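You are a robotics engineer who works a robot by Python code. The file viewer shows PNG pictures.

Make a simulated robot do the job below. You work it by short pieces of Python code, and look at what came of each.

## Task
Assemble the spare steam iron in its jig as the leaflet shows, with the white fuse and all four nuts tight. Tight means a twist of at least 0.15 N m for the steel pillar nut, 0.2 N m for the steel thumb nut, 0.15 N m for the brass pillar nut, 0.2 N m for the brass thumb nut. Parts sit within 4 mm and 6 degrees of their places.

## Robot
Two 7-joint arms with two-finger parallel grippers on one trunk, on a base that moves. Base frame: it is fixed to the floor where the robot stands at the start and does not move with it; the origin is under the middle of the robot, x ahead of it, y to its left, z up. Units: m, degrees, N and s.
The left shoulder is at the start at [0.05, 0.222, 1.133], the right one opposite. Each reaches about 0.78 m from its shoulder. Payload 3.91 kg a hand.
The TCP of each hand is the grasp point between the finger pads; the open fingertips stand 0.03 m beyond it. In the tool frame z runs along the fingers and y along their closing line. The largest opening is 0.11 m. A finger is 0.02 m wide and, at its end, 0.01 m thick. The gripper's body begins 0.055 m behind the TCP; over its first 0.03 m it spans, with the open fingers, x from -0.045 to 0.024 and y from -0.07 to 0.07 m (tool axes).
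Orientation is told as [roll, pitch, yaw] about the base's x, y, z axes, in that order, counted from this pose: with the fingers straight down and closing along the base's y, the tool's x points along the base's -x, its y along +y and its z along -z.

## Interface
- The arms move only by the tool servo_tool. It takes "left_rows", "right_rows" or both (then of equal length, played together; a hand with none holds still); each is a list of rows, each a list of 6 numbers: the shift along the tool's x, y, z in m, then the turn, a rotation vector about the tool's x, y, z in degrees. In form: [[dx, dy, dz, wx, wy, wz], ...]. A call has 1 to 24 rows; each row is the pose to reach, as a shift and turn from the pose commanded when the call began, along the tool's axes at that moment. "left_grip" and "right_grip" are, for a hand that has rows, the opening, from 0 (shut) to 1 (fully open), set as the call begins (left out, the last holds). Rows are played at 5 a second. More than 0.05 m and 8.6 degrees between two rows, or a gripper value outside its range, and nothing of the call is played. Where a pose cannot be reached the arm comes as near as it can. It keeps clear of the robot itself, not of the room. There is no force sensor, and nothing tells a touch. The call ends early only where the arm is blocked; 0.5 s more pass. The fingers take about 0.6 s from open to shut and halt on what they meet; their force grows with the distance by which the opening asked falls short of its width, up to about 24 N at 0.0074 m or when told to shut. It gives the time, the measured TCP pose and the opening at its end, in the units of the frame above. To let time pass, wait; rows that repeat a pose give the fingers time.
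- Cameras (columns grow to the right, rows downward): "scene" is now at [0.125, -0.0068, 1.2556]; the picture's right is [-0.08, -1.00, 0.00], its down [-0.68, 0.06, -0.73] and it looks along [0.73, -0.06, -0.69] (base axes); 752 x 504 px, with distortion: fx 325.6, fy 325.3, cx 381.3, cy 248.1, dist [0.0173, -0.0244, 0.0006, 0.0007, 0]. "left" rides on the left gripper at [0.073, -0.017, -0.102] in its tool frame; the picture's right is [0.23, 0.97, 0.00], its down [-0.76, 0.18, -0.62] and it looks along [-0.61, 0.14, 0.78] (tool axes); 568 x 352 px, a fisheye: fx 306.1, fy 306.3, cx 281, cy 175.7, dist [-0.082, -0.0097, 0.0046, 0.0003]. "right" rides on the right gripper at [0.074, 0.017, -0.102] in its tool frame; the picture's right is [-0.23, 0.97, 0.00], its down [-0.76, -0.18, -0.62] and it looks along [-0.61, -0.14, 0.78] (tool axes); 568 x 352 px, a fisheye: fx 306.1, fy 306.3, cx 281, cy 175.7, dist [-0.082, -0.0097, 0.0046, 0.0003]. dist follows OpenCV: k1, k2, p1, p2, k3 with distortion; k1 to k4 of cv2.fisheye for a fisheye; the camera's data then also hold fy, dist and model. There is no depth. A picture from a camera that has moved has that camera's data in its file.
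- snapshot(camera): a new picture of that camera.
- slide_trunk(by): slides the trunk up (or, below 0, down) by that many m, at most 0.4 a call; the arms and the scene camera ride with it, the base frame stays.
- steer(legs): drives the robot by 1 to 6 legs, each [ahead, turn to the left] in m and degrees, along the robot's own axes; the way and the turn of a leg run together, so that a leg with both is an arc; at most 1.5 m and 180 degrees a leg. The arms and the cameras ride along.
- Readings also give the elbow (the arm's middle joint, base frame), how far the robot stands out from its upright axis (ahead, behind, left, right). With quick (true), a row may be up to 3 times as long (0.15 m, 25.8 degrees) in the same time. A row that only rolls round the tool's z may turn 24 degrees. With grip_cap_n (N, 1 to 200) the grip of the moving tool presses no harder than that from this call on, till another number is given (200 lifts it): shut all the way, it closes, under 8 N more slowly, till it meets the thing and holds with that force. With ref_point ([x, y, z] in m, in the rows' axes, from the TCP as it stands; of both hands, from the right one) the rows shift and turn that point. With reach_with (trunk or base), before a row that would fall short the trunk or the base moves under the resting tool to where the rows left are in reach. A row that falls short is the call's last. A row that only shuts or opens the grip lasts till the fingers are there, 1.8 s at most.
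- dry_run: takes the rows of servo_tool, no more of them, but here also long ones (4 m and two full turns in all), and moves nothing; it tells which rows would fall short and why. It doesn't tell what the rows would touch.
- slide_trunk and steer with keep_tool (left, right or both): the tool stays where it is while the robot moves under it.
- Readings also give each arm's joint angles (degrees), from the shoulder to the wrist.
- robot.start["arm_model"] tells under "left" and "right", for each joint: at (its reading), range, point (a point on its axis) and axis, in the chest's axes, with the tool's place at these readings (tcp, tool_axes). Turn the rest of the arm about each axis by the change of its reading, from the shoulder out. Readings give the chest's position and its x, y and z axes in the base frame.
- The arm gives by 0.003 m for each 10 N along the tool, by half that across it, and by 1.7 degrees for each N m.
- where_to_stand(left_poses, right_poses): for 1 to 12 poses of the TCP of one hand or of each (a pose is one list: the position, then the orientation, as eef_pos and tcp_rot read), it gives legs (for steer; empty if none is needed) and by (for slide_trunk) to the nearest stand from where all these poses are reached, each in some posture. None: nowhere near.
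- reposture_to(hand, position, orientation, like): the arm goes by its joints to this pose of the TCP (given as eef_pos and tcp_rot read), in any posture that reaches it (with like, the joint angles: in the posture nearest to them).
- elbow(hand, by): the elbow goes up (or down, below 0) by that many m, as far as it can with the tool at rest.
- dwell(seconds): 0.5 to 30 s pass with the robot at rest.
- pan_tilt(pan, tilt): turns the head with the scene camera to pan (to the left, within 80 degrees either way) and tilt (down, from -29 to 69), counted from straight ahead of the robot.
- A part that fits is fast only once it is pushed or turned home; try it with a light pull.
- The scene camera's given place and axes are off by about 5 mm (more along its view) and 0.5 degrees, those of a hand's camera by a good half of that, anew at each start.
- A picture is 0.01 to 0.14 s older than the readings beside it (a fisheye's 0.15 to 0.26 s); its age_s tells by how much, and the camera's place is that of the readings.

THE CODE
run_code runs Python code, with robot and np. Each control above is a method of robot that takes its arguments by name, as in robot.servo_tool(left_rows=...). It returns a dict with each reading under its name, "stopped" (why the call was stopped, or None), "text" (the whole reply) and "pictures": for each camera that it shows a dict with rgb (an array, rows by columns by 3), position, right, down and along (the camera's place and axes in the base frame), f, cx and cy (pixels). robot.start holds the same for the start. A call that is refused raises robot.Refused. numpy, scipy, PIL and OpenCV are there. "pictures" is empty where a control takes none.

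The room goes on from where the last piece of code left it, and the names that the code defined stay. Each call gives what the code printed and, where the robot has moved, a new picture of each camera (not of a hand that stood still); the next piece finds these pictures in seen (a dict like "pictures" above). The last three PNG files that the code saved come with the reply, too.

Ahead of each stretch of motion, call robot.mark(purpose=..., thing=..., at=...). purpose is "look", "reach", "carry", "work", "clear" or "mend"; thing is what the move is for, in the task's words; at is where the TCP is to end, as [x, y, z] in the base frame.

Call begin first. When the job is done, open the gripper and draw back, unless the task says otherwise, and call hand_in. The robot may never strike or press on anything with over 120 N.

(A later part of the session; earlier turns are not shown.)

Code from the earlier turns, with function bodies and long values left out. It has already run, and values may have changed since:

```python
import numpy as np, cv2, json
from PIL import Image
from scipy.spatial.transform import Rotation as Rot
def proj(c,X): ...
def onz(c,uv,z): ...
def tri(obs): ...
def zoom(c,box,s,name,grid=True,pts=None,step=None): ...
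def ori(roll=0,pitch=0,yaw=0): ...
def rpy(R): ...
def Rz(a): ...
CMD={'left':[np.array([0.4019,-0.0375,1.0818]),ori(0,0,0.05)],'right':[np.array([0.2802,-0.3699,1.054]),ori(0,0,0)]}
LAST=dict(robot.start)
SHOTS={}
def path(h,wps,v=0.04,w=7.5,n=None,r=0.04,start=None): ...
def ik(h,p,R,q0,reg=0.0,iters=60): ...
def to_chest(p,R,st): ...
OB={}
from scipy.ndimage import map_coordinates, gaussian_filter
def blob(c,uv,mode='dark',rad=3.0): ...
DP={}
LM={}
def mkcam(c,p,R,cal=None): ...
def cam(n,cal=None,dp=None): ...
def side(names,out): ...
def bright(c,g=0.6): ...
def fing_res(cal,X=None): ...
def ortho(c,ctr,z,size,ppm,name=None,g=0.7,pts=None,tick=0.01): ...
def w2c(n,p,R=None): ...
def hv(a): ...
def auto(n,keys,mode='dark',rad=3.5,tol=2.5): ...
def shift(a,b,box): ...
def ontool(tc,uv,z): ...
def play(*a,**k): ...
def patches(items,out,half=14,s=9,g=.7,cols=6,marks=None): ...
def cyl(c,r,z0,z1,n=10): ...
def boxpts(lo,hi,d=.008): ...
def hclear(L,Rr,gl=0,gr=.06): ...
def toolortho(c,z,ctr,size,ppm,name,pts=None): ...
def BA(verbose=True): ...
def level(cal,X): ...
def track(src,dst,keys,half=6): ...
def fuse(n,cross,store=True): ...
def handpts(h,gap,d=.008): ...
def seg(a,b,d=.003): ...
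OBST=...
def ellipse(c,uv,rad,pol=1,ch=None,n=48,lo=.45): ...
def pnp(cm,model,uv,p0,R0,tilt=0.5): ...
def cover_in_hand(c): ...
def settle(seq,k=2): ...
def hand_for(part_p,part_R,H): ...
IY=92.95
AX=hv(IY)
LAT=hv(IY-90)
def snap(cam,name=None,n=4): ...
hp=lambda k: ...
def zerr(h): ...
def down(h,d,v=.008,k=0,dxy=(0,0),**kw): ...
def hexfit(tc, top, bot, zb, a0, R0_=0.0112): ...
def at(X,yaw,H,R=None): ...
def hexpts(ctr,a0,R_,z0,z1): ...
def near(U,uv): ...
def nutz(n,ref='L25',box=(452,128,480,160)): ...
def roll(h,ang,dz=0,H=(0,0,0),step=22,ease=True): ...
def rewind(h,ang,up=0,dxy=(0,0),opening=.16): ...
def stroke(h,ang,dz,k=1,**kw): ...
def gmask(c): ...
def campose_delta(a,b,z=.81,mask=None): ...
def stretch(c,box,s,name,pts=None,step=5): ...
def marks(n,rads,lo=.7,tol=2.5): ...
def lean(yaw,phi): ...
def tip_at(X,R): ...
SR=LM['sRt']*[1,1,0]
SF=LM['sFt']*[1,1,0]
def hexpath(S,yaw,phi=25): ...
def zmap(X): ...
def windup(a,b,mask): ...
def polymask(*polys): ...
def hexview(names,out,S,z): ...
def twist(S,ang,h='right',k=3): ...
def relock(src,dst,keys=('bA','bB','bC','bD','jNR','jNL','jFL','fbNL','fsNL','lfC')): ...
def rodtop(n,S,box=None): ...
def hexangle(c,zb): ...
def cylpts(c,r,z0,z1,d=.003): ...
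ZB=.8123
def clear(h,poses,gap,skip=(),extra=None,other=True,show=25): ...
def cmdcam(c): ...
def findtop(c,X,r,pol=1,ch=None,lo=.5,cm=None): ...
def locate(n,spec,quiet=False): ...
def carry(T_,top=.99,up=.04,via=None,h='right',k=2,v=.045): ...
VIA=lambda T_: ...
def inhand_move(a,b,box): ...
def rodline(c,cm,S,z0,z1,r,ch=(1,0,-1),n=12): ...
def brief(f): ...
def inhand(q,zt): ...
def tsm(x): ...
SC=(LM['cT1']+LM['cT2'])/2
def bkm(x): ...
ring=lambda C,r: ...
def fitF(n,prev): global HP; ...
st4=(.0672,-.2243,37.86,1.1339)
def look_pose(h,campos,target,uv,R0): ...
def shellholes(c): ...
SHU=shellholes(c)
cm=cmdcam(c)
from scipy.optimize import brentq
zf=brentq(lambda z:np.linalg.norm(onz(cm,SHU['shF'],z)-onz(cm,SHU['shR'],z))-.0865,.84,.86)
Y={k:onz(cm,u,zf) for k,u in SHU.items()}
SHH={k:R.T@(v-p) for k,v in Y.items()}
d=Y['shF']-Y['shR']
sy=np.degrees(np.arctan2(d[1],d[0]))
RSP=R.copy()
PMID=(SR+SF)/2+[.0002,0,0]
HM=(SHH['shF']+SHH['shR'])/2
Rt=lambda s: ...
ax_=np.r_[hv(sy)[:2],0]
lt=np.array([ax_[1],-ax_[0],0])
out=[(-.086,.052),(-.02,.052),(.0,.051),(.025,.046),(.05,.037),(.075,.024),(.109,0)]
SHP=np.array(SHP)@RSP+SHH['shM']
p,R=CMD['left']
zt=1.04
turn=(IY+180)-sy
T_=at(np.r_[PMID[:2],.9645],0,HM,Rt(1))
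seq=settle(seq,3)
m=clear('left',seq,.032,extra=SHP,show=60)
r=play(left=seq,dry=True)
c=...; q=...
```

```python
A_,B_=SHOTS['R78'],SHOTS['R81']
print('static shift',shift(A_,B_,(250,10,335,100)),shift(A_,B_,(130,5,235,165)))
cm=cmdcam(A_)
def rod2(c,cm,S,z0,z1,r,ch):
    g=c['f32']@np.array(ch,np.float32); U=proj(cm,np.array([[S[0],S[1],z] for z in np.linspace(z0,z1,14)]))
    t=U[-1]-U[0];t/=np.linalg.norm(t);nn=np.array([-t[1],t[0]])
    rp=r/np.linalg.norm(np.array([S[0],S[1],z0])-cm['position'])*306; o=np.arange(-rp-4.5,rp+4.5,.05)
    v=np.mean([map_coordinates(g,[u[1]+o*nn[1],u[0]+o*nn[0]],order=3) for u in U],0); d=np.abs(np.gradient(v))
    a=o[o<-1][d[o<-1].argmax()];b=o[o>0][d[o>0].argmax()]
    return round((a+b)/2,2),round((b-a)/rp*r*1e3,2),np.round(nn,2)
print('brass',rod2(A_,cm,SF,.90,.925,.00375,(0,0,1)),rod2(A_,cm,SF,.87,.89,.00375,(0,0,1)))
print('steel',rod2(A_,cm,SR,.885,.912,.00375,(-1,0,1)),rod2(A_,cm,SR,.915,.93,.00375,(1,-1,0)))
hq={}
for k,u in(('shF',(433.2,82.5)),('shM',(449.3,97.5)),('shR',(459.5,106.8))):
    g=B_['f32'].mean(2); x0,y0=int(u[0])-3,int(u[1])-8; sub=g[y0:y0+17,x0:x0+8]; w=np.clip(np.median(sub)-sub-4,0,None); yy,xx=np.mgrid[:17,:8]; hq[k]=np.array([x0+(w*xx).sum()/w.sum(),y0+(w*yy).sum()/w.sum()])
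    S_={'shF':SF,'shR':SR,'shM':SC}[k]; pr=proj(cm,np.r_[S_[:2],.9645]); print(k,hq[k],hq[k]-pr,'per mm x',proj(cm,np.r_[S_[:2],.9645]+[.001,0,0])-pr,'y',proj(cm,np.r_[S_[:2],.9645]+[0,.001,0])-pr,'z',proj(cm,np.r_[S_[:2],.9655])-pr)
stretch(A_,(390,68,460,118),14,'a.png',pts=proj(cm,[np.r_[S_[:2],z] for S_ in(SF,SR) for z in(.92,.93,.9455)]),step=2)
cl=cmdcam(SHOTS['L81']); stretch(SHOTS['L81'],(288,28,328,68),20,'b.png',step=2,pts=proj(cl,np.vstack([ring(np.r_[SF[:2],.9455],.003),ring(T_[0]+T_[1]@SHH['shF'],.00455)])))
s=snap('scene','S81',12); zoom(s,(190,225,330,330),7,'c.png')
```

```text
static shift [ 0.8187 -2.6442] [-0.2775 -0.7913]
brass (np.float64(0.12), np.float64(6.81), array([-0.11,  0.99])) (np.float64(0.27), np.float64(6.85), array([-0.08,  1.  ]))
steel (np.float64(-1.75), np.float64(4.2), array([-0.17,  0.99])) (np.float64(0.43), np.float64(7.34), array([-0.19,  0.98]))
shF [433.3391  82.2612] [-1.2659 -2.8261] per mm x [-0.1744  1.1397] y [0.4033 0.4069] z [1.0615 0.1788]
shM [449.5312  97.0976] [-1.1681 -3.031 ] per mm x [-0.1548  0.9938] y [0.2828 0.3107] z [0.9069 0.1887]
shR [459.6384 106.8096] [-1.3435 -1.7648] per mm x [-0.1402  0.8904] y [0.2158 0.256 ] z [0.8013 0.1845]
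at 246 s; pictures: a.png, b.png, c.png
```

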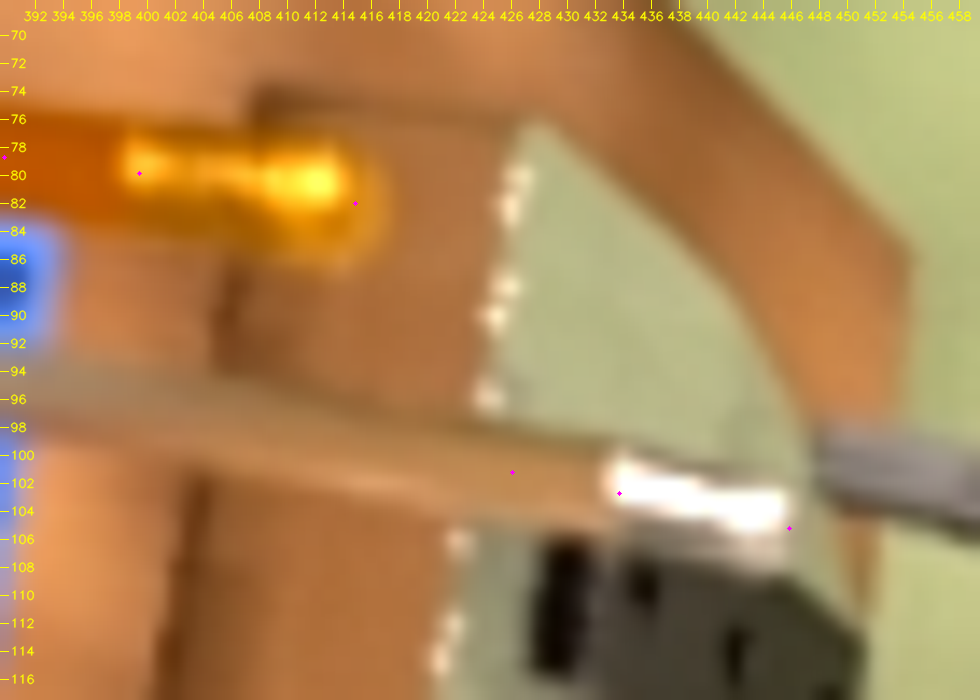

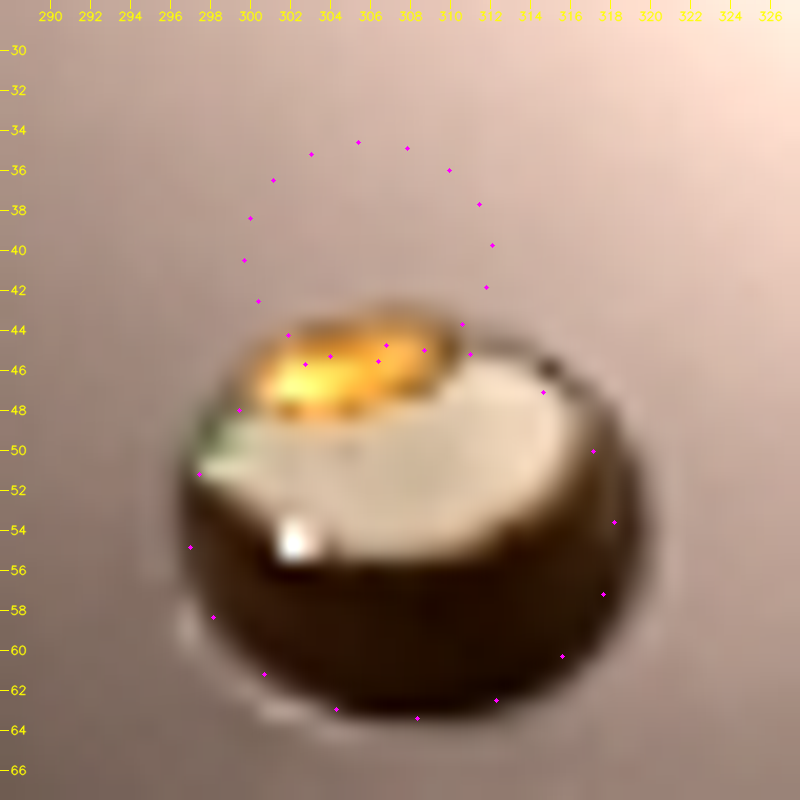

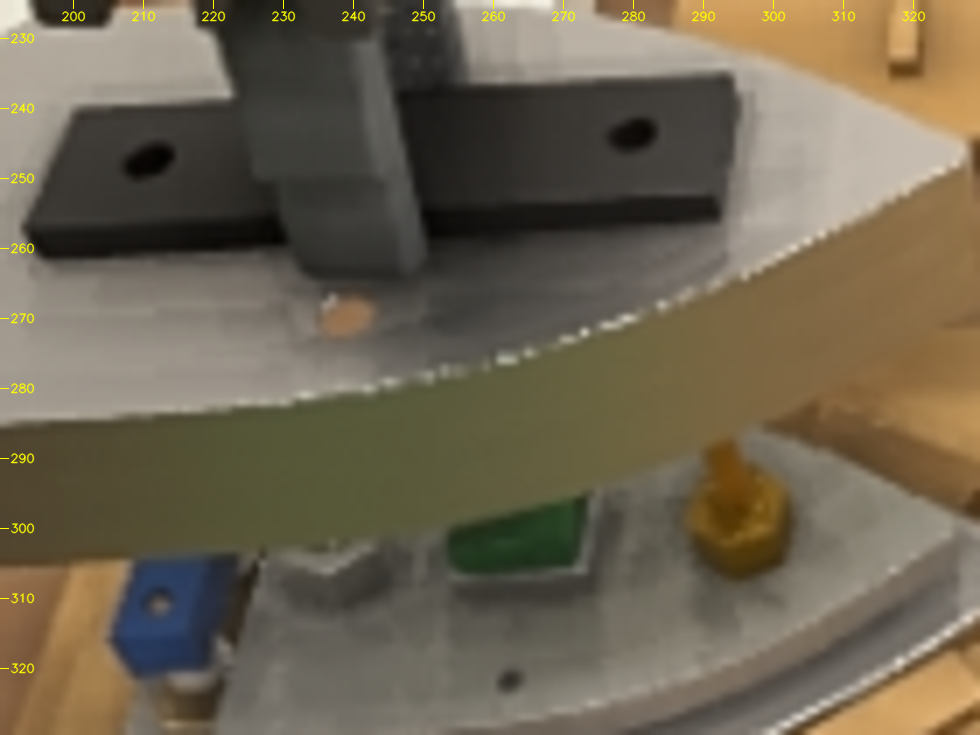

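```python
mk=polymask([(335,0),(568,0),(568,352),(335,352)],[(190,240),(222,112),(262,108),(262,240)],[(292,100),(325,98),(360,215),(300,230)],[(250,15),(340,15),(340,140),(250,140)])
x=windup(A_,B_,mk)
pB,RB_=B_['tcp']; cB=mkcam(B_,pB+x[:3]*1e-3,Rot.from_rotvec(np.radians(x[3:6])).as_matrix()@RB_)
for k in('shF','shR'):
    S_={'shF':SF,'shR':SR}[k]; print(k,hq[k]-proj(cB,np.r_[S_[:2],.9645]))
print([k for s_,k in OB if s_=='S36'])
DP['S81']=DP['S36'].copy(); track('S36','S81',[k for s_,k in OB if s_=='S36' and k in('jNR','jNL','jFR','bA','bB','bC','bD','nsFL','nsNL','fsNL','h0','h3','tpF','tpR','thS','spA','spB','cS','dial','thB')])
HP=[1.5]*3+[.15]*3; fuse('S81',[]); HP=[.7]*3+[.15]*3
cs=cam('S81'); sq={'shR':ellipse(s,(210.8,247.3),3,lo=.5),'shF':ellipse(s,(279.8,243.6),3,lo=.5)}
for k in sq:
    S_={'shF':SF,'shR':SR}[k]; X0=np.r_[S_[:2],.9645]; pr=proj(cs,X0); print(k,sq[k]-pr,[np.round(proj(cs,X0+e)-pr,2) for e in np.eye(3)*.001])
    X,res=tri([(cs,sq[k]),(cB,hq[k]-[0,.25])]); print('  tri',(X-X0)*1e3,res)
```

```text
shift mm [0.65 0.34 0.62] turn deg [-0.081 -0.049 -0.166] about tool z -0.140 | -0.10 N m 7778 rms 1.66
shF [-0.8378 -1.3187]
shR [-1.2136 -0.4035]
[]
Traceback (most recent call last):
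  File "code143", line 8, in <module>
    DP['S81']=DP['S36'].copy(); track('S36','S81',[k for s_,k in OB if s_=='S36' and k in('jNR','jNL','jFR','bA','bB','bC','bD','nsFL','nsNL','fsNL','h0','h3','tpF','tpR','thS','spA','spB','cS','dial','thB')])
              ~~^^^^^^^
KeyError: 'S36'
at 246 s; pictures: none, as the robot has not moved
```

```python
for n in SHOTS:
    if n[0]=='S': print(n,np.round(SHOTS[n]['position'],3),np.round(DP.get(n,[0]),2),[k for s_,k in OB if s_==n])
DP['S81']=np.zeros(6)
keys=['jNR','jNL','jFR','bA','bB','bC','bD','nsFL','nsNL','fsNL','tpF','tpR','thS','spA','spB','cS','thB','fbNL']
patches([('S81',LM[k]) for k in keys],'a.png',half=8,s=11,cols=6)
```

```text
S1 [ 0.125 -0.007  1.256] [-0.09 -0.29 -0.32 -0.01  0.02  0.02] ['jNR', 'jNL', 'jFL', 'jFR', 'nsFL', 'nsNL', 'nsFR', 'spA', 'spB', 'thS', 'thB', 'bead1', 'bead2', 'bl1', 'bl2', 'fsNR', 'elR', 'elF', 'cvR', 'cvF', 'cvS', 'h0', 'h1', 'h2', 'h3', 'tpF', 'tpM', 'tpR', 'fsNL', 'fsFL', 'shR', 'shM', 'shF', 'shS', 'pinA', 'pinB', 'bB', 'bA', 'bC', 'bD', 'lamp', 'vlT', 'vlS', 'red']
Sdown [ 0.097 -0.005  1.224] [ 0.15  0.04  0.14 -0.01 -0.07  0.  ] ['jNR', 'jNL', 'jFL', 'jFR', 'nsNL', 'nsFL', 'nsFR', 'fsNL', 'shR', 'shM', 'shF', 'shS', 'spA', 'spB', 'thS', 'thB', 'bead1', 'bead2', 'bl1', 'bl2']
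S2 [ 0.104 -0.054  1.253] [0] []
S3 [ 0.169 -0.164  1.253] [0] []
S4 [ 0.169 -0.164  1.254] [ 0.12  0.19  0.17 -0.03  0.04 -0.01] ['jFR', 'jNR', 'nsFL', 'nsNL', 'fsNL', 'fsFL', 'fsFR', 'elR', 'elF', 'cvR', 'cvF', 'cvS', 'h0', 'h1', 'h2', 'tpF', 'bead1', 'spA', 'pinA', 'pinB', 'bC', 'bD', 'sFt', 'fbNL', 'cvU', 'cvT1', 'plS', 'plB', 'dial', 'tsT', 'hxS', 'hxB']
S0 [ 0.125 -0.007  1.256] [0] []
S5 [ 0.169 -0.164  1.254] [0] []
S7 [ 0.169 -0.164  1.254] [0] []
S10 [ 0.169 -0.164  1.251] [0] []
S14 [ 0.169 -0.164  1.254] [0] []
S19 [ 0.169 -0.164  1.253] [0] []
S20 [ 0.184 -0.203  1.253] [-0.22  0.14 -0.02  0.    0.02 -0.01] ['nsFL', 'nsNL', 'nsFR', 'fsNL', 'spA', 'spB', 'thS', 'thB', 'bl1', 'bl2', 'tpF', 'tpM', 'tpR', 'plS', 'plB', 'dial', 'tsT', 'ts2', 'ts3', 'ts4', 'ts1', 'fuse', 'red', 'vlT', 'vlS', 'bead2', 'bead1', 'fsNR', 'hxS', 'hxB', 'cU', 'cS']
S36 [ 0.184 -0.203  1.253] [0] []
S81 [ 0.184 -0.203  1.258] [0] []
at 246 s; pictures: a.png
```

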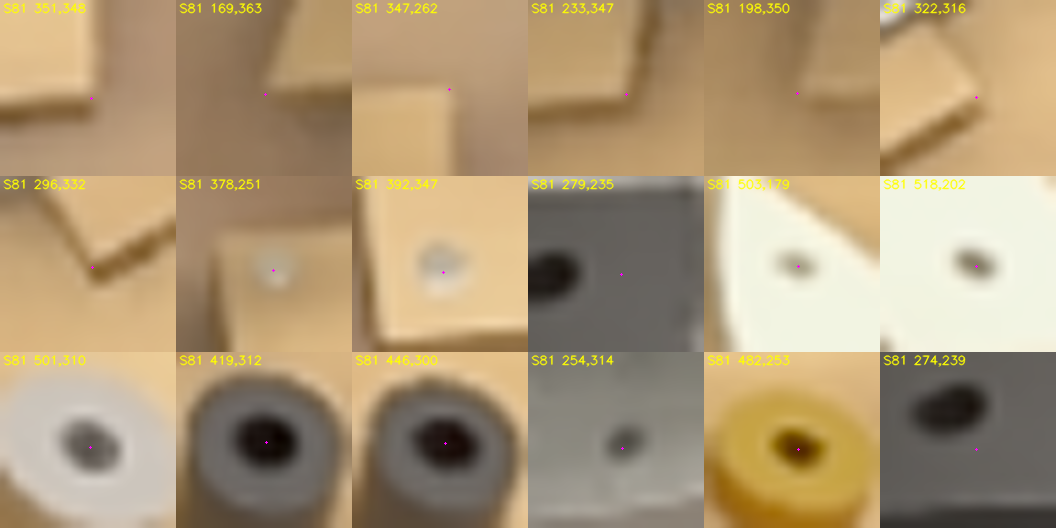

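```python
for k in('cS','spA','spB','thS','thB','tpF','tpR'): OB[('S81',k)]=blob(s,proj(cam('S81'),LM[k]),rad=3.2 if k[0:2] in('cS','tp') else 4)
fuse('S81',[])
cs=cam('S81'); sq={'shR':blob(s,(210.8,247.3),rad=5.5),'shF':blob(s,(279.8,243.6),rad=5.5)}
for k in sq:
    S_={'shF':SF,'shR':SR}[k]; X0=np.r_[S_[:2],.9645]; pr=proj(cs,X0); print(k,sq[k]-pr,[np.round(proj(cs,X0+e)-pr,2) for e in np.eye(3)*.001])
    X,res=tri([(cs,sq[k]),(cB,hq[k]-[0,.25])]); print('  tri',(X-X0)*1e3,res)
```

```text
S81 dp [-0.12  0.12  0.1  -0.02  0.02  0.02] res [-0.4  0.7 -0.1 -0.3 -0.2 -0.4 -0.1 -0.1  0.2 -0.1  0.3  0.   0.3  0.3]
shR [ 1.556  -0.0912] [array([ 0.26, -0.56]), array([-0.8 ,  0.02]), array([-0.29, -0.55])]
  tri [ 0.2451 -1.8269 -0.6493] [array([0.2, 0.3]), array([0.3, 0.3])]
shF [ 1.4884 -0.1018] [array([ 0.14, -0.54]), array([-0.78,  0.02]), array([-0.17, -0.55])]
  tri [-0.4097 -2.1612  0.2041] [array([0.1, 0.2]), array([0.2, 0.2])]
at 246 s; pictures: none, as the robot has not moved
```

```python
p,R=CMD['left']; ctr=p+R@HM; R2=Rz(.4)@R
T2=(ctr+[.00025,.0019,-.0055]-R2@HM,R2)
play(left=settle(path('left',[T2],v=.004),2))
c=snap('left','L82',10); cl=cmdcam(c)
stretch(c,(288,28,328,68),20,'b.png',step=2,pts=proj(cl,ring(T2[0]+T2[1]@SHH['shF']-[0,0,.013],.0034)))
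def obsS(nr,ns):
    global s
    B_=snap('right',nr,10); x=windup(SHOTS['R78'],B_,mk); pB,RB_=B_['tcp']; cB=mkcam(B_,pB+x[:3]*1e-3,Rot.from_rotvec(np.radians(x[3:6])).as_matrix()@RB_)
    s=snap('scene',ns,12); DP[ns]=np.zeros(6)
    for k in('spA','spB','thS','thB','tpF','tpR'): OB[(ns,k)]=blob(s,proj(cam(ns),LM[k]),rad=3.2 if k[0:2] in('cS','tp') else 4)
    fuse(ns,[]); cs=cam(ns); p,R=CMD['left']
    for k,S_ in(('shF',SF),('shR',SR)):
        X0=np.r_[S_[:2],(p+R@SHH[k])[2]]; u=proj(cB,X0)+[-.8,0]
        g=B_['f32'].mean(2); x0,y0=int(u[0])-3,int(u[1])-8; sub=g[y0:y0+17,x0:x0+8]; w=np.clip(np.median(sub)-sub-4,0,None); yy,xx=np.mgrid[:17,:8]; h_=np.array([x0+(w*xx).sum()/w.sum(),y0+(w*yy).sum()/w.sum()])
        X,res=tri([(cs,blob(s,proj(cs,X0),rad=5.5)),(cB,h_-[0,.25])]); print(k,'tri',(X-X0)*1e3,res)
obsS('R82','S82')
```

```text
t=247.4 left: cmd [ 0.4834 -0.039   0.9829] err mm [-0.2 -1.4 -0.9] deg [-0.3 -0.  -0.1] gap 0.0319 q [98.5, -10.8, -95.1, 64.9, 95.3, -91.9, 130.2]
shift mm [0.62 0.2  0.35] turn deg [-0.064 -0.069 -0.151] about tool z -0.111 | -0.09 N m 7778 rms 1.54
S82 dp [ 0.03  0.05  0.01  0.02 -0.   -0.03] res [-0.1  0.  -0.2 -0.2 -0.  -0.   0.1 -0.  -0.  -0.   0.3  0.3]
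shF tri [0.206  0.0747 0.1654] [array([0.2, 0.3]), array([0.4, 0.4])]
shR tri [ 0.4592  0.3965 -0.8775] [array([0.2, 0.4]), array([0.4, 0.4])]
at 247 s; pictures: scene, left, b.png
```

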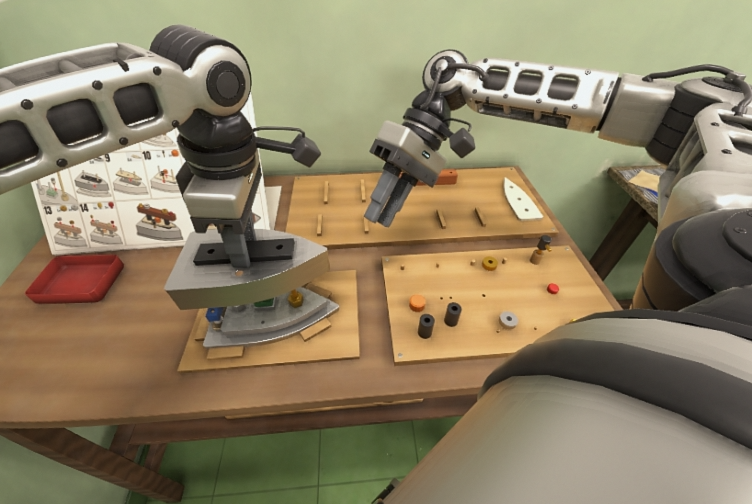

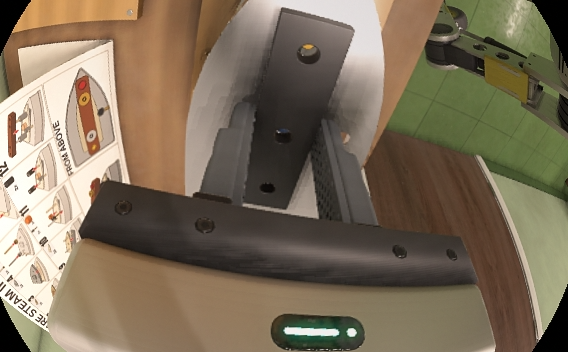

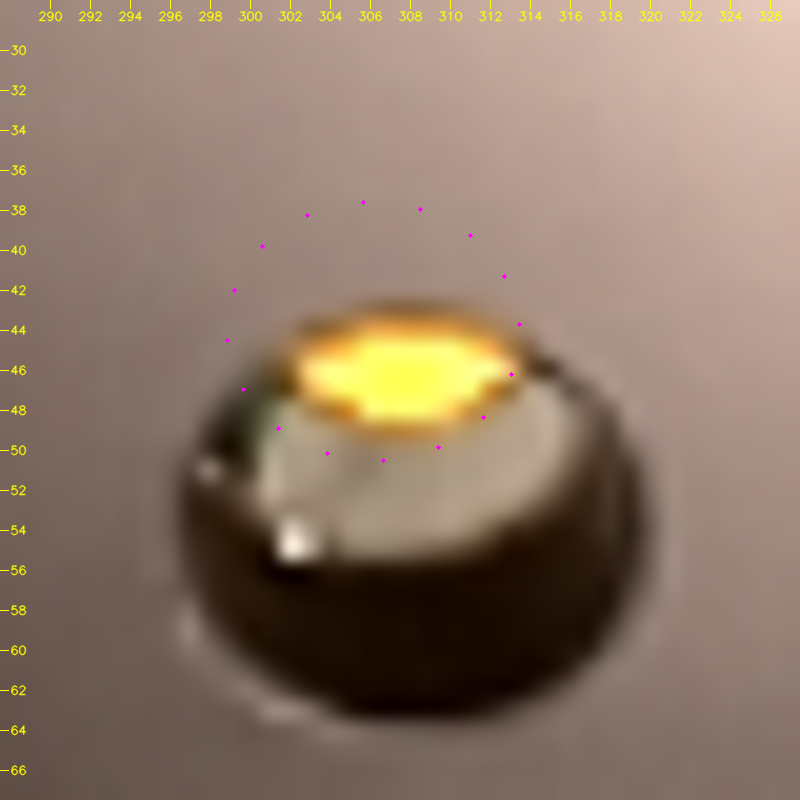

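```python
z0=zerr('left')
down('left',.009,v=.004,k=1,dxy=(-.0003,-.0002)); print('zerr',zerr('left'))
c=snap('left','L83',4); q=shellholes(c); print({k:np.round(q[k]-SHU[k],2) for k in q})
if zerr('left')<1.6 and np.abs(q['shR']-SHU['shR']).max()<1.2:
    down('left',CMD['left'][0][2]-.929,v=.012,k=0); print('zerr',zerr('left'))
    if zerr('left')<2.5:
        down('left',.012,v=.006,k=0); print('zerr',zerr('left'))
        if zerr('left')<2.5:
            down('left',CMD['left'][0][2]-.900,v=.007,k=2); print('zerr',zerr('left'))
c=snap('left','L84',6); c=snap('right','R84',8); zoom(bright(c,.7),(240,10,440,170),6,'b.png')
s=snap('scene','S84',8); zoom(s,(180,240,360,370),6,'a.png')
```

```text
t=248.5 left: cmd [ 0.4831 -0.0392  0.9739] err mm [ 0.4 -0.1  0.4] deg [-0.3 -0.  -0.1] gap 0.0319 q [97.6, -10.8, -95.7, 65.2, 94.6, -91.1, 130.5]
zerr 0.4044812059410541
{'shF': array([ 0.49, -0.99]), 'shM': array([0.67, 0.34]), 'shR': array([0.09, 0.43])}
t=249.8 left: cmd [ 0.4831 -0.0392  0.929 ] err mm [ 0.3 -0.7 -0.9] deg [-0.3 -0.  -0.1] gap 0.0319 q [92.8, -11.0, -98.4, 65.3, 91.1, -87.5, 131.2]
zerr -0.9000000000000119
t=250.9 left: cmd [ 0.4831 -0.0392  0.917 ] err mm [-0.6  0.5 -1. ] deg [-0.2 -0.  -0.1] gap 0.0319 q [91.5, -11.2, -99.1, 65.0, 90.2, -86.5, 131.2]
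zerr -1.0000000000000009
t=252.2 left: cmd [ 0.4831 -0.0392  0.9   ] err mm [-0.3 -1.2 -0.8] deg [-0.3 -0.  -0.1] gap 0.0319 q [91.2, -11.7, -102.4, 64.5, 91.4, -83.5, 131.3]
zerr -0.8000000000000229
at 252 s; pictures: scene, left, b.png, a.png
```

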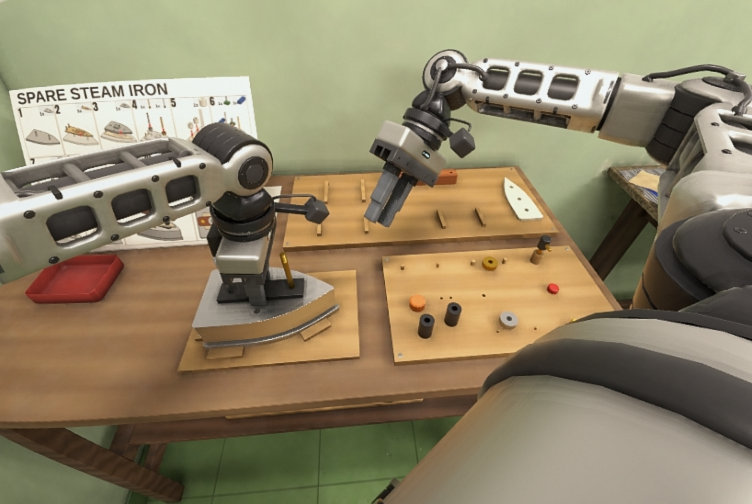

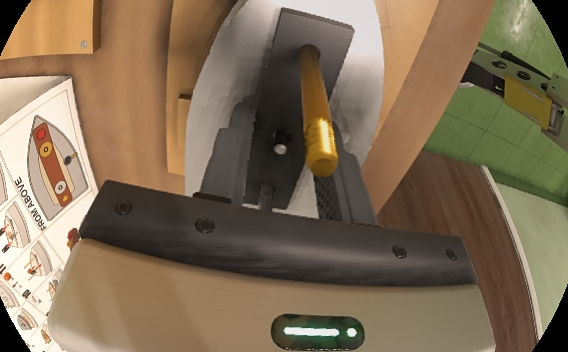

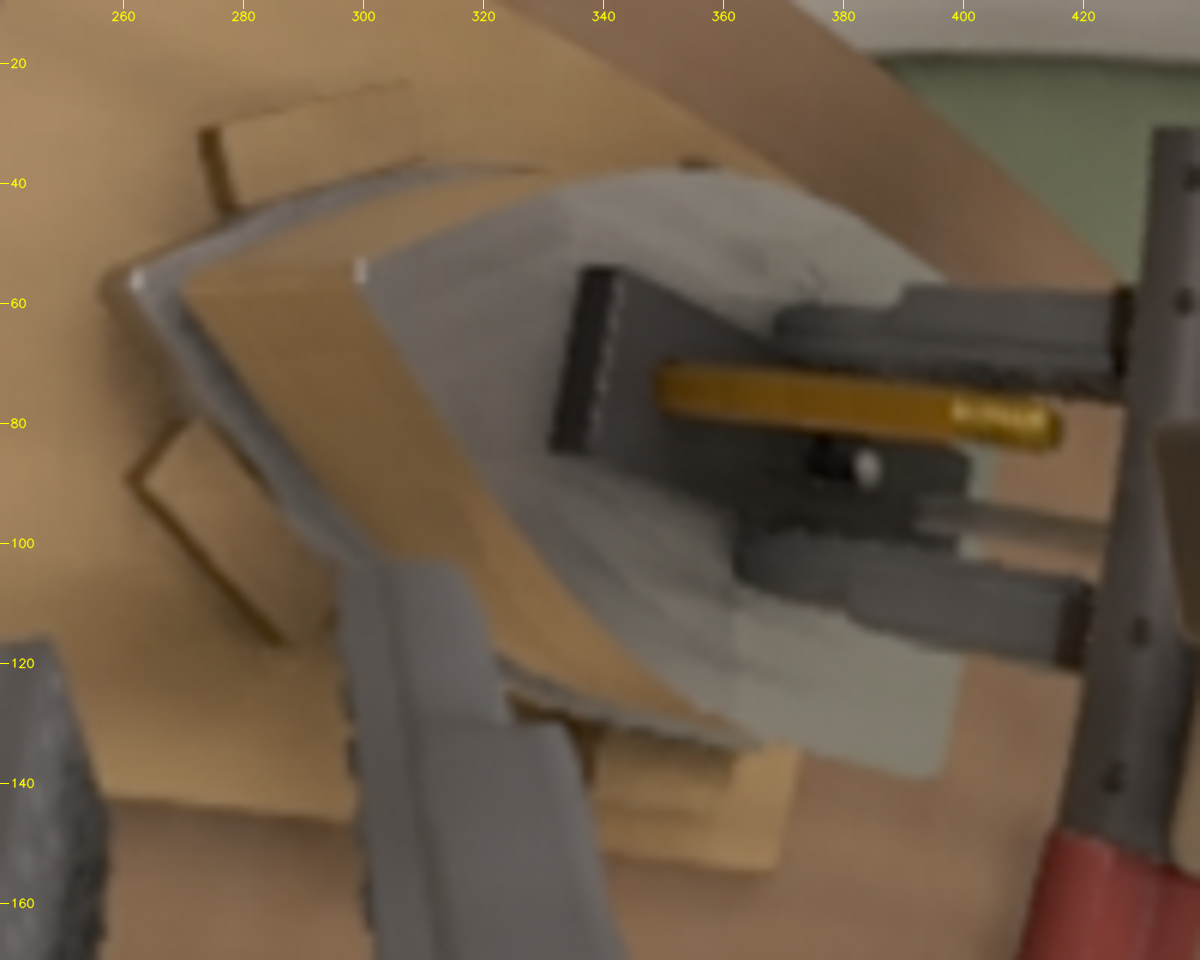

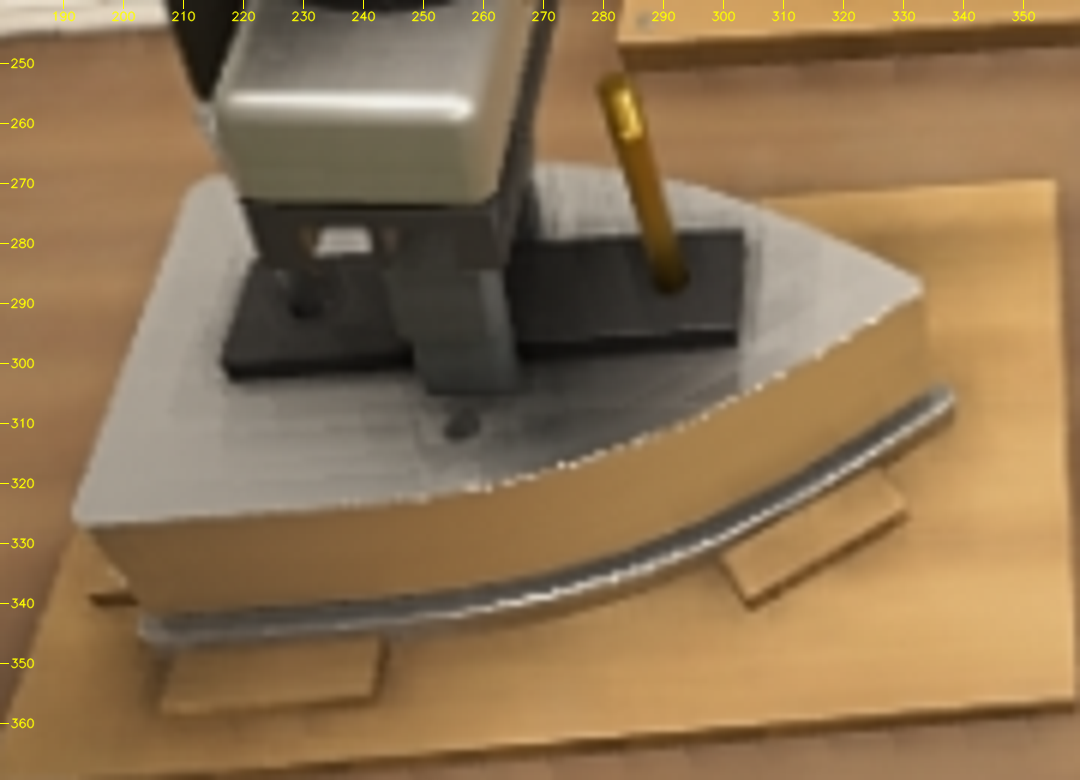

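```python
down('left',.0055,v=.004,k=2); print('zerr',zerr('left'))
c=snap('left','L85',6); c=snap('right','R85',8); zoom(bright(c,.7),(240,10,440,170),6,'b.png')
print(shift(SHOTS['R84'],c,(328,50,350,88)),shift(SHOTS['R84'],c,(130,5,235,165)))
```

```text
t=253.3 left: cmd [ 0.4831 -0.0392  0.8945] err mm [-0.1 -0.3 -1.7] deg [-0.2 -0.  -0.1] gap 0.0319 q [90.5, -11.8, -102.7, 64.2, 91.0, -83.1, 131.2]
zerr -1.7000000000000348
[-4.5836  0.0591] [-0.0504 -0.033 ]
at 253 s; pictures: scene, left, b.png
```

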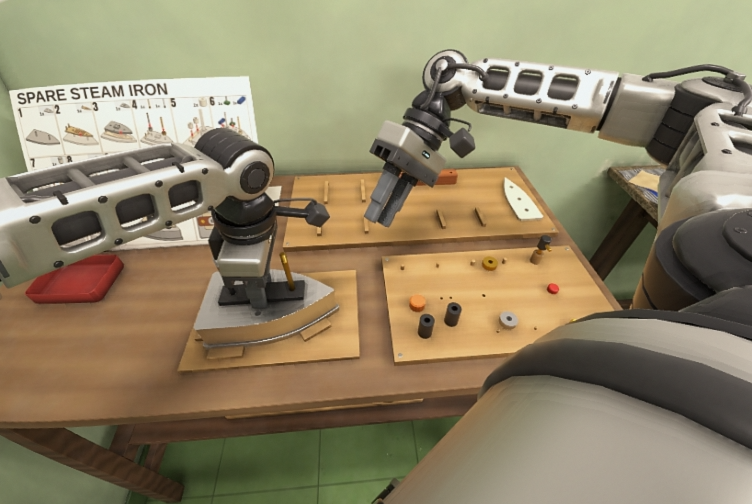

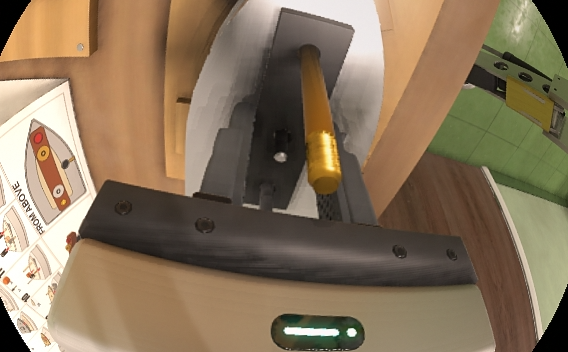

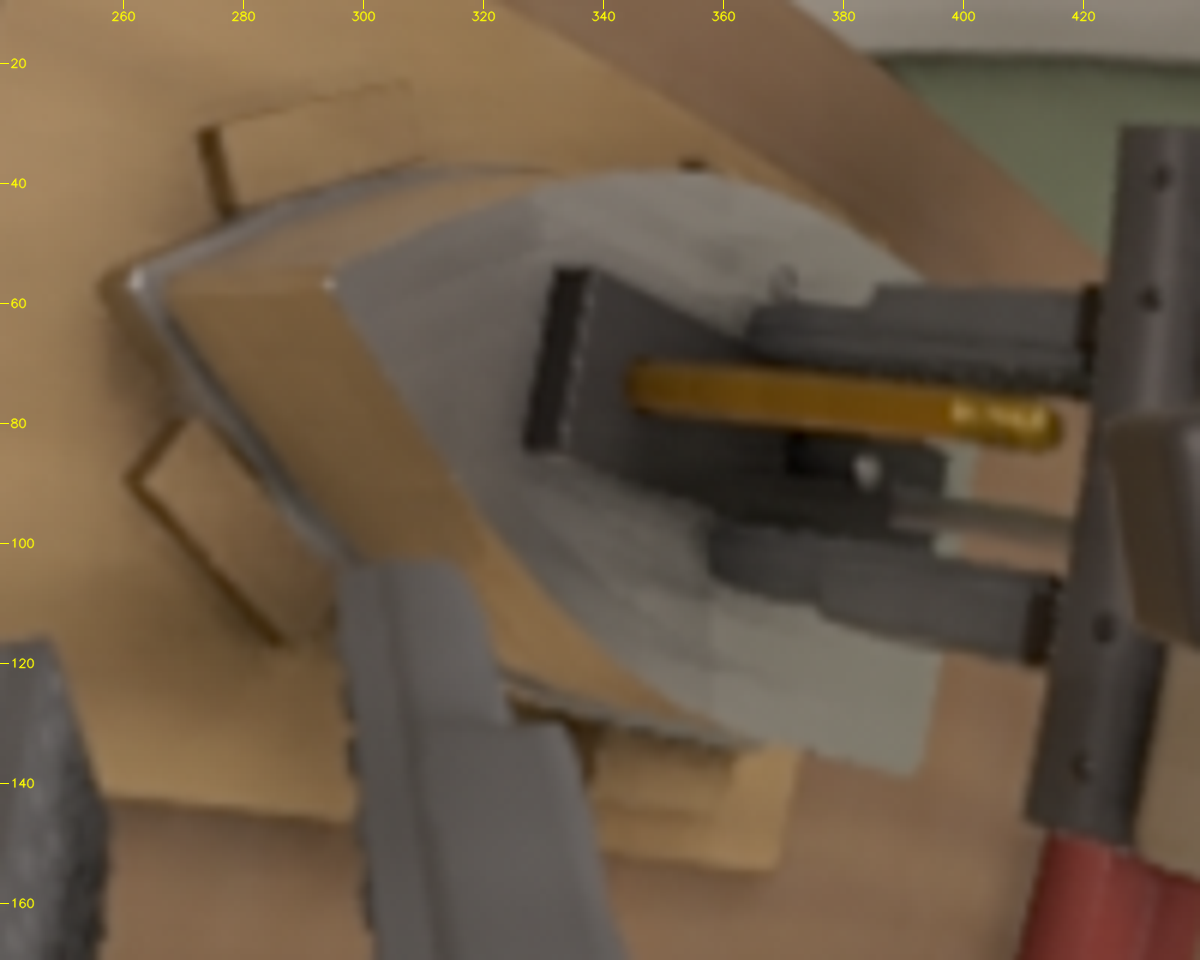

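```python
down('left',.003,v=.004,k=2); print('zerr',zerr('left'))
c=snap('right','R86',8); zoom(bright(c,.7),(250,30,350,110),11,'b.png')
print(shift(SHOTS['R85'],c,(324,50,345,88)),shift(SHOTS['R85'],c,(130,5,235,165)), 'hand',shift(SHOTS['R85'],c,(415,28,440,70)))
```

```text
t=254.2 left: cmd [ 0.4831 -0.0392  0.8915] err mm [-1.4  0.4  1.6] deg [-0.2 -0.  -0.3] gap 0.0319 q [90.3, -11.8, -102.8, 64.3, 90.7, -82.9, 131.3]
zerr 1.5999999999999348
[-1.2667 -0.1834] [0.0506 0.0046] hand [-1.5292 -0.5701]
at 254 s; pictures: scene, b.png
```

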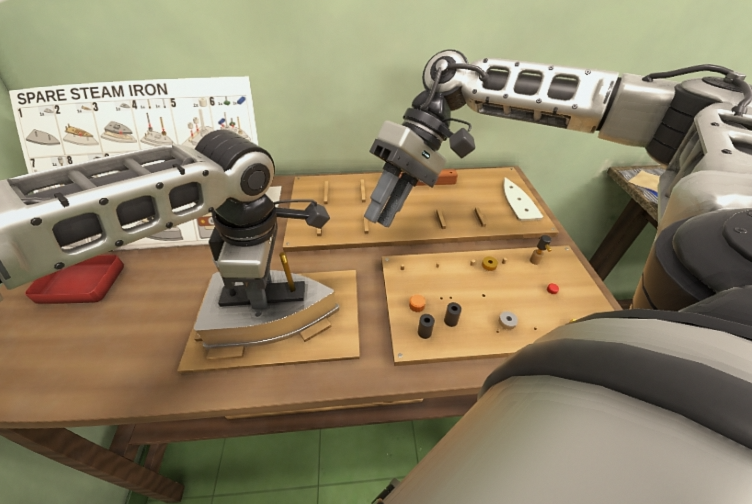

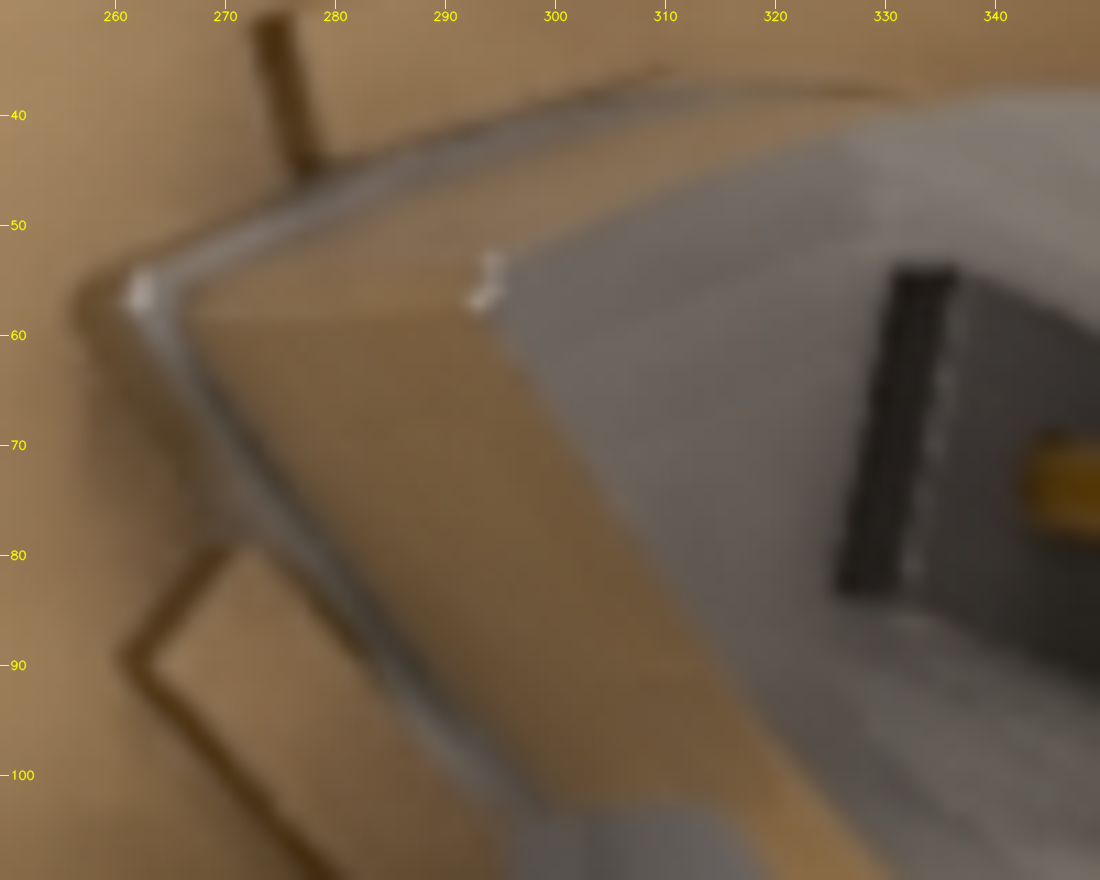

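```python
best=[]
for k in SHOTS:
    c=SHOTS[k]
    try:
        cm=cam(k); u=proj(cm,LM['tpM'])
        if 30<u[0]<c['rgb'].shape[1]-30 and 10<u[1]<c['rgb'].shape[0]*(.55 if c['cam']!='scene' else 1) and (LM['tpM']-cm['position'])@cm['along']>0: best.append((round(np.linalg.norm(LM['tpM']-cm['position']),2),k,np.round(u).tolist()))
    except Exception as e: pass
print(sorted(best)[:12])
a=ortho(cam('S81'),(.78,-.54),.818,(.20,.12),4500,None,g=1.2,pts=[LM[k] for k in('tpF','tpM','tpR')]); 
b=ortho(cam(sorted(best)[0][1]),(.78,-.54),.818,(.20,.12),4500,None,g=.9,pts=[LM[k] for k in('tpF','tpM','tpR')]); Image.fromarray(np.hstack([a,b])).save('a.png')
c=SHOTS['L85']; im=bright(c,.9)[100:240,10:110]; Image.fromarray(cv2.resize(np.rot90(im,1).copy(),None,fx=7,fy=7,interpolation=cv2.INTER_CUBIC)).save('b.png')
import glob; print(glob.glob('*.png'))
```

```text
[(np.float64(0.38), 'R48', [487.0, 193.0]), (np.float64(0.75), 'L0', [33.0, 183.0]), (np.float64(0.78), 'L4', [258.0, 128.0]), (np.float64(0.78), 'L7', [258.0, 129.0]), (np.float64(0.8), 'L3', [279.0, 96.0]), (np.float64(0.81), 'L10', [268.0, 135.0]), (np.float64(0.81), 'L11', [268.0, 135.0]), (np.float64(0.81), 'L12', [268.0, 135.0]), (np.float64(0.81), 'L13', [268.0, 135.0]), (np.float64(0.81), 'L14', [268.0, 135.0]), (np.float64(0.81), 'L17', [268.0, 135.0]), (np.float64(0.81), 'L18', [268.0, 135.0])]
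['S3.png', 'a.png', 'c.png', 'R3.png', 'd.png', 'e.png', 'S1.png', 'L0.png', 'b.png']
at 254 s; pictures: a.png, b.png
```

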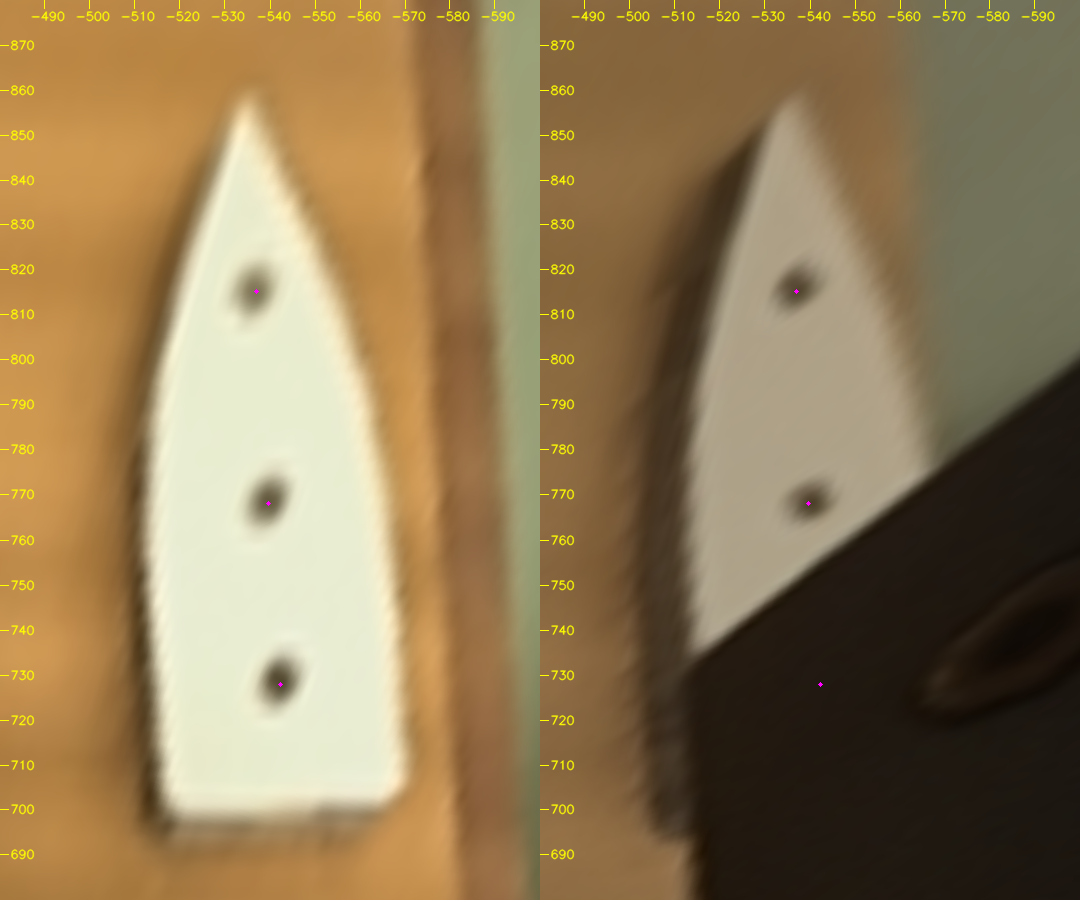

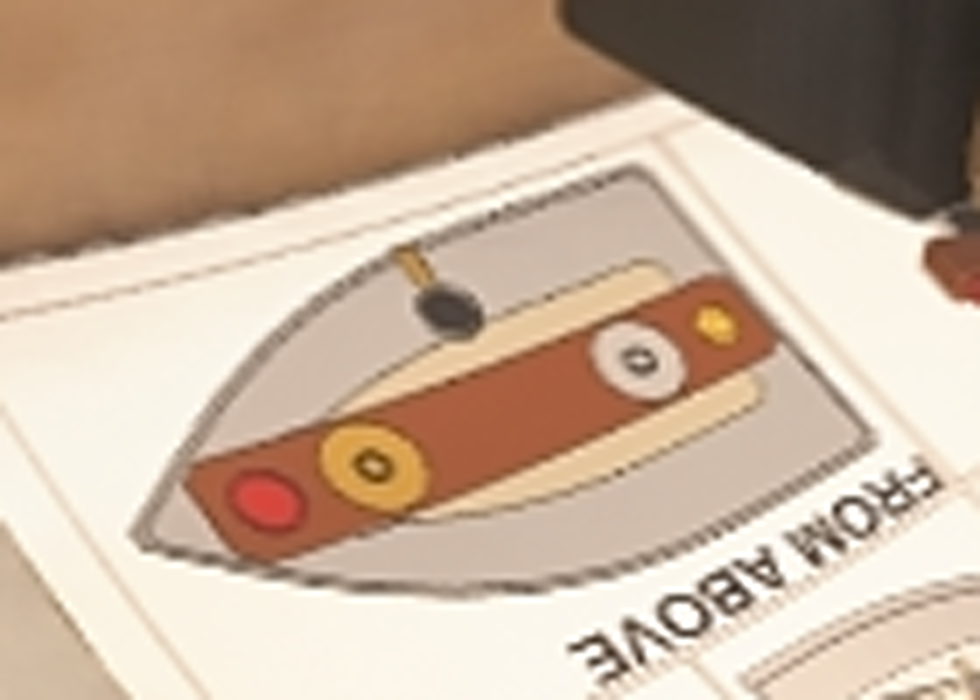

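```python
for k in('block','fusein'): OBST.pop(k,None)
OBST['tstat']=cylpts(SC,.003,.86,.888)
OBST['iron']=np.vstack([SC+AX*a+LAT*b+[0,0,.8597-SC[2]] for a in np.arange(-.108,.087,.006) for b in np.arange(-.052,.053,.0065) if abs(b)<=np.interp(-a,[-.09,0,.025,.05,.075,.109],[.053,.052,.046,.037,.024,0])])
pl,Rl=CMD['left']; stL=(pl+[0,0,.002],Rl)
pL0,RL0=SHOTS['L77']['tcp']; PL=(pL0+[-.005,0,.06],RL0)
rv=Rot.from_matrix(RL0@Rl.T).as_rotvec(); print(np.degrees(rv))
Ri=lambda s:Rot.from_rotvec(rv*s).as_matrix()@Rl
sL=path('left',[(pl+[0,0,.05],Rl),([.40,-.04,.975],Ri(.1)),([.335,-.04,.99],Ri(.5)),PL],v=.04,w=8.2,r=.03,start=stL)
TM=LM['tpM'].copy(); d=LM['tpF']-LM['tpR']; ty=np.degrees(np.arctan2(d[1],d[0])); print(ty)
RP=ori(0,0,ty); GP=tip_at(np.r_[(TM-hv(ty)*.008)[:2],ZB+.0013],RP); HPp=(GP[0]+[0,0,.018],RP)
sR=path('right',[([.70,-.44,.95],RP),(HPp[0]+[-.004,.006,.04],RP),HPp],v=.04,r=.04,n=len(sL)-3)
print(len(sL),len(sR)); m=clear('left',sL,.046,skip=('iron',),show=40); m2=clear('right',sR,.069); r=play(left=sL,right=sR,dry=True)
q,e,pts=ik('right',*to_chest(*GP,st4),LAST['right_joint angles'],reg=.05,iters=150); print(np.round(q),e)
```

```text
[  12.6401  -56.4221 -131.5462]
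3.4931820260073634
21 18
clearance mm,row {'pillarS': (11, 0), 'pillarB': (10, 0), 'tstat': (18, 1)}
clearance mm,row {}
21 rows; right hand would fall short: row 16, 17, 18, 19, 20, 21 (row 16: joint 7 at its end (1 is at the shoulder); short by 0.01 m and 0.0 degrees; another posture of the arm reaches the last pose; with reach_with the robot looks for a place from which the rows are in reach)
[  65.   78.  -80.   47.  -84.   76. -178.] 6.922611358446487e-07
at 254 s; pictures: scene
```

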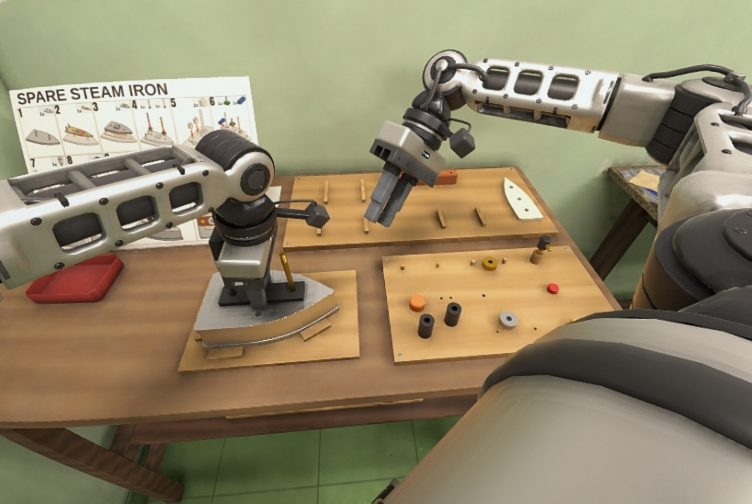

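```python
for ph in(-8,-11,-14):
    RP=lean(ty,ph); GP=tip_at(np.r_[(TM-hv(ty)*.003)[:2],ZB+.001+.01*np.sin(np.radians(-ph))],RP); HPp=(GP[0]+[0,0,.016],RP)
    sR=path('right',[([.69,-.44,.95],RP),(HPp[0]+[-.004,.006,.04],RP),HPp,GP],v=.04,r=.04,n=20)
    q,e,pts=ik('right',*to_chest(*GP,st4),LAST['right_joint angles'],reg=.05,iters=150); print(ph,np.round(q),e); r=play(right=sR,dry=True)
    r=play(right=[(a,Rz(2)@b) for a,b in sR],dry=True)
```

```text
-8 [  60.   84.  -77.   58.  -84.   65. -172.] 3.633030417529893e-07
20 rows; every row is in reach
20 rows; right hand would fall short: row 19, 20 (row 19: joint 7 at its end (1 is at the shoulder); short by 0.01 m and 1.0 degrees; another posture of the arm reaches the last pose; with reach_with the robot looks for a place from which the rows are in reach)
-11 [  58.   87.  -77.   63.  -84.   61. -170.] 2.843625141079108e-07
20 rows; every row is in reach
20 rows; every row is in reach
-14 [  56.   89.  -78.   67.  -85.   56. -168.] 2.3583461382120426e-07
20 rows; every row is in reach
20 rows; every row is in reach
at 254 s; pictures: scene
```

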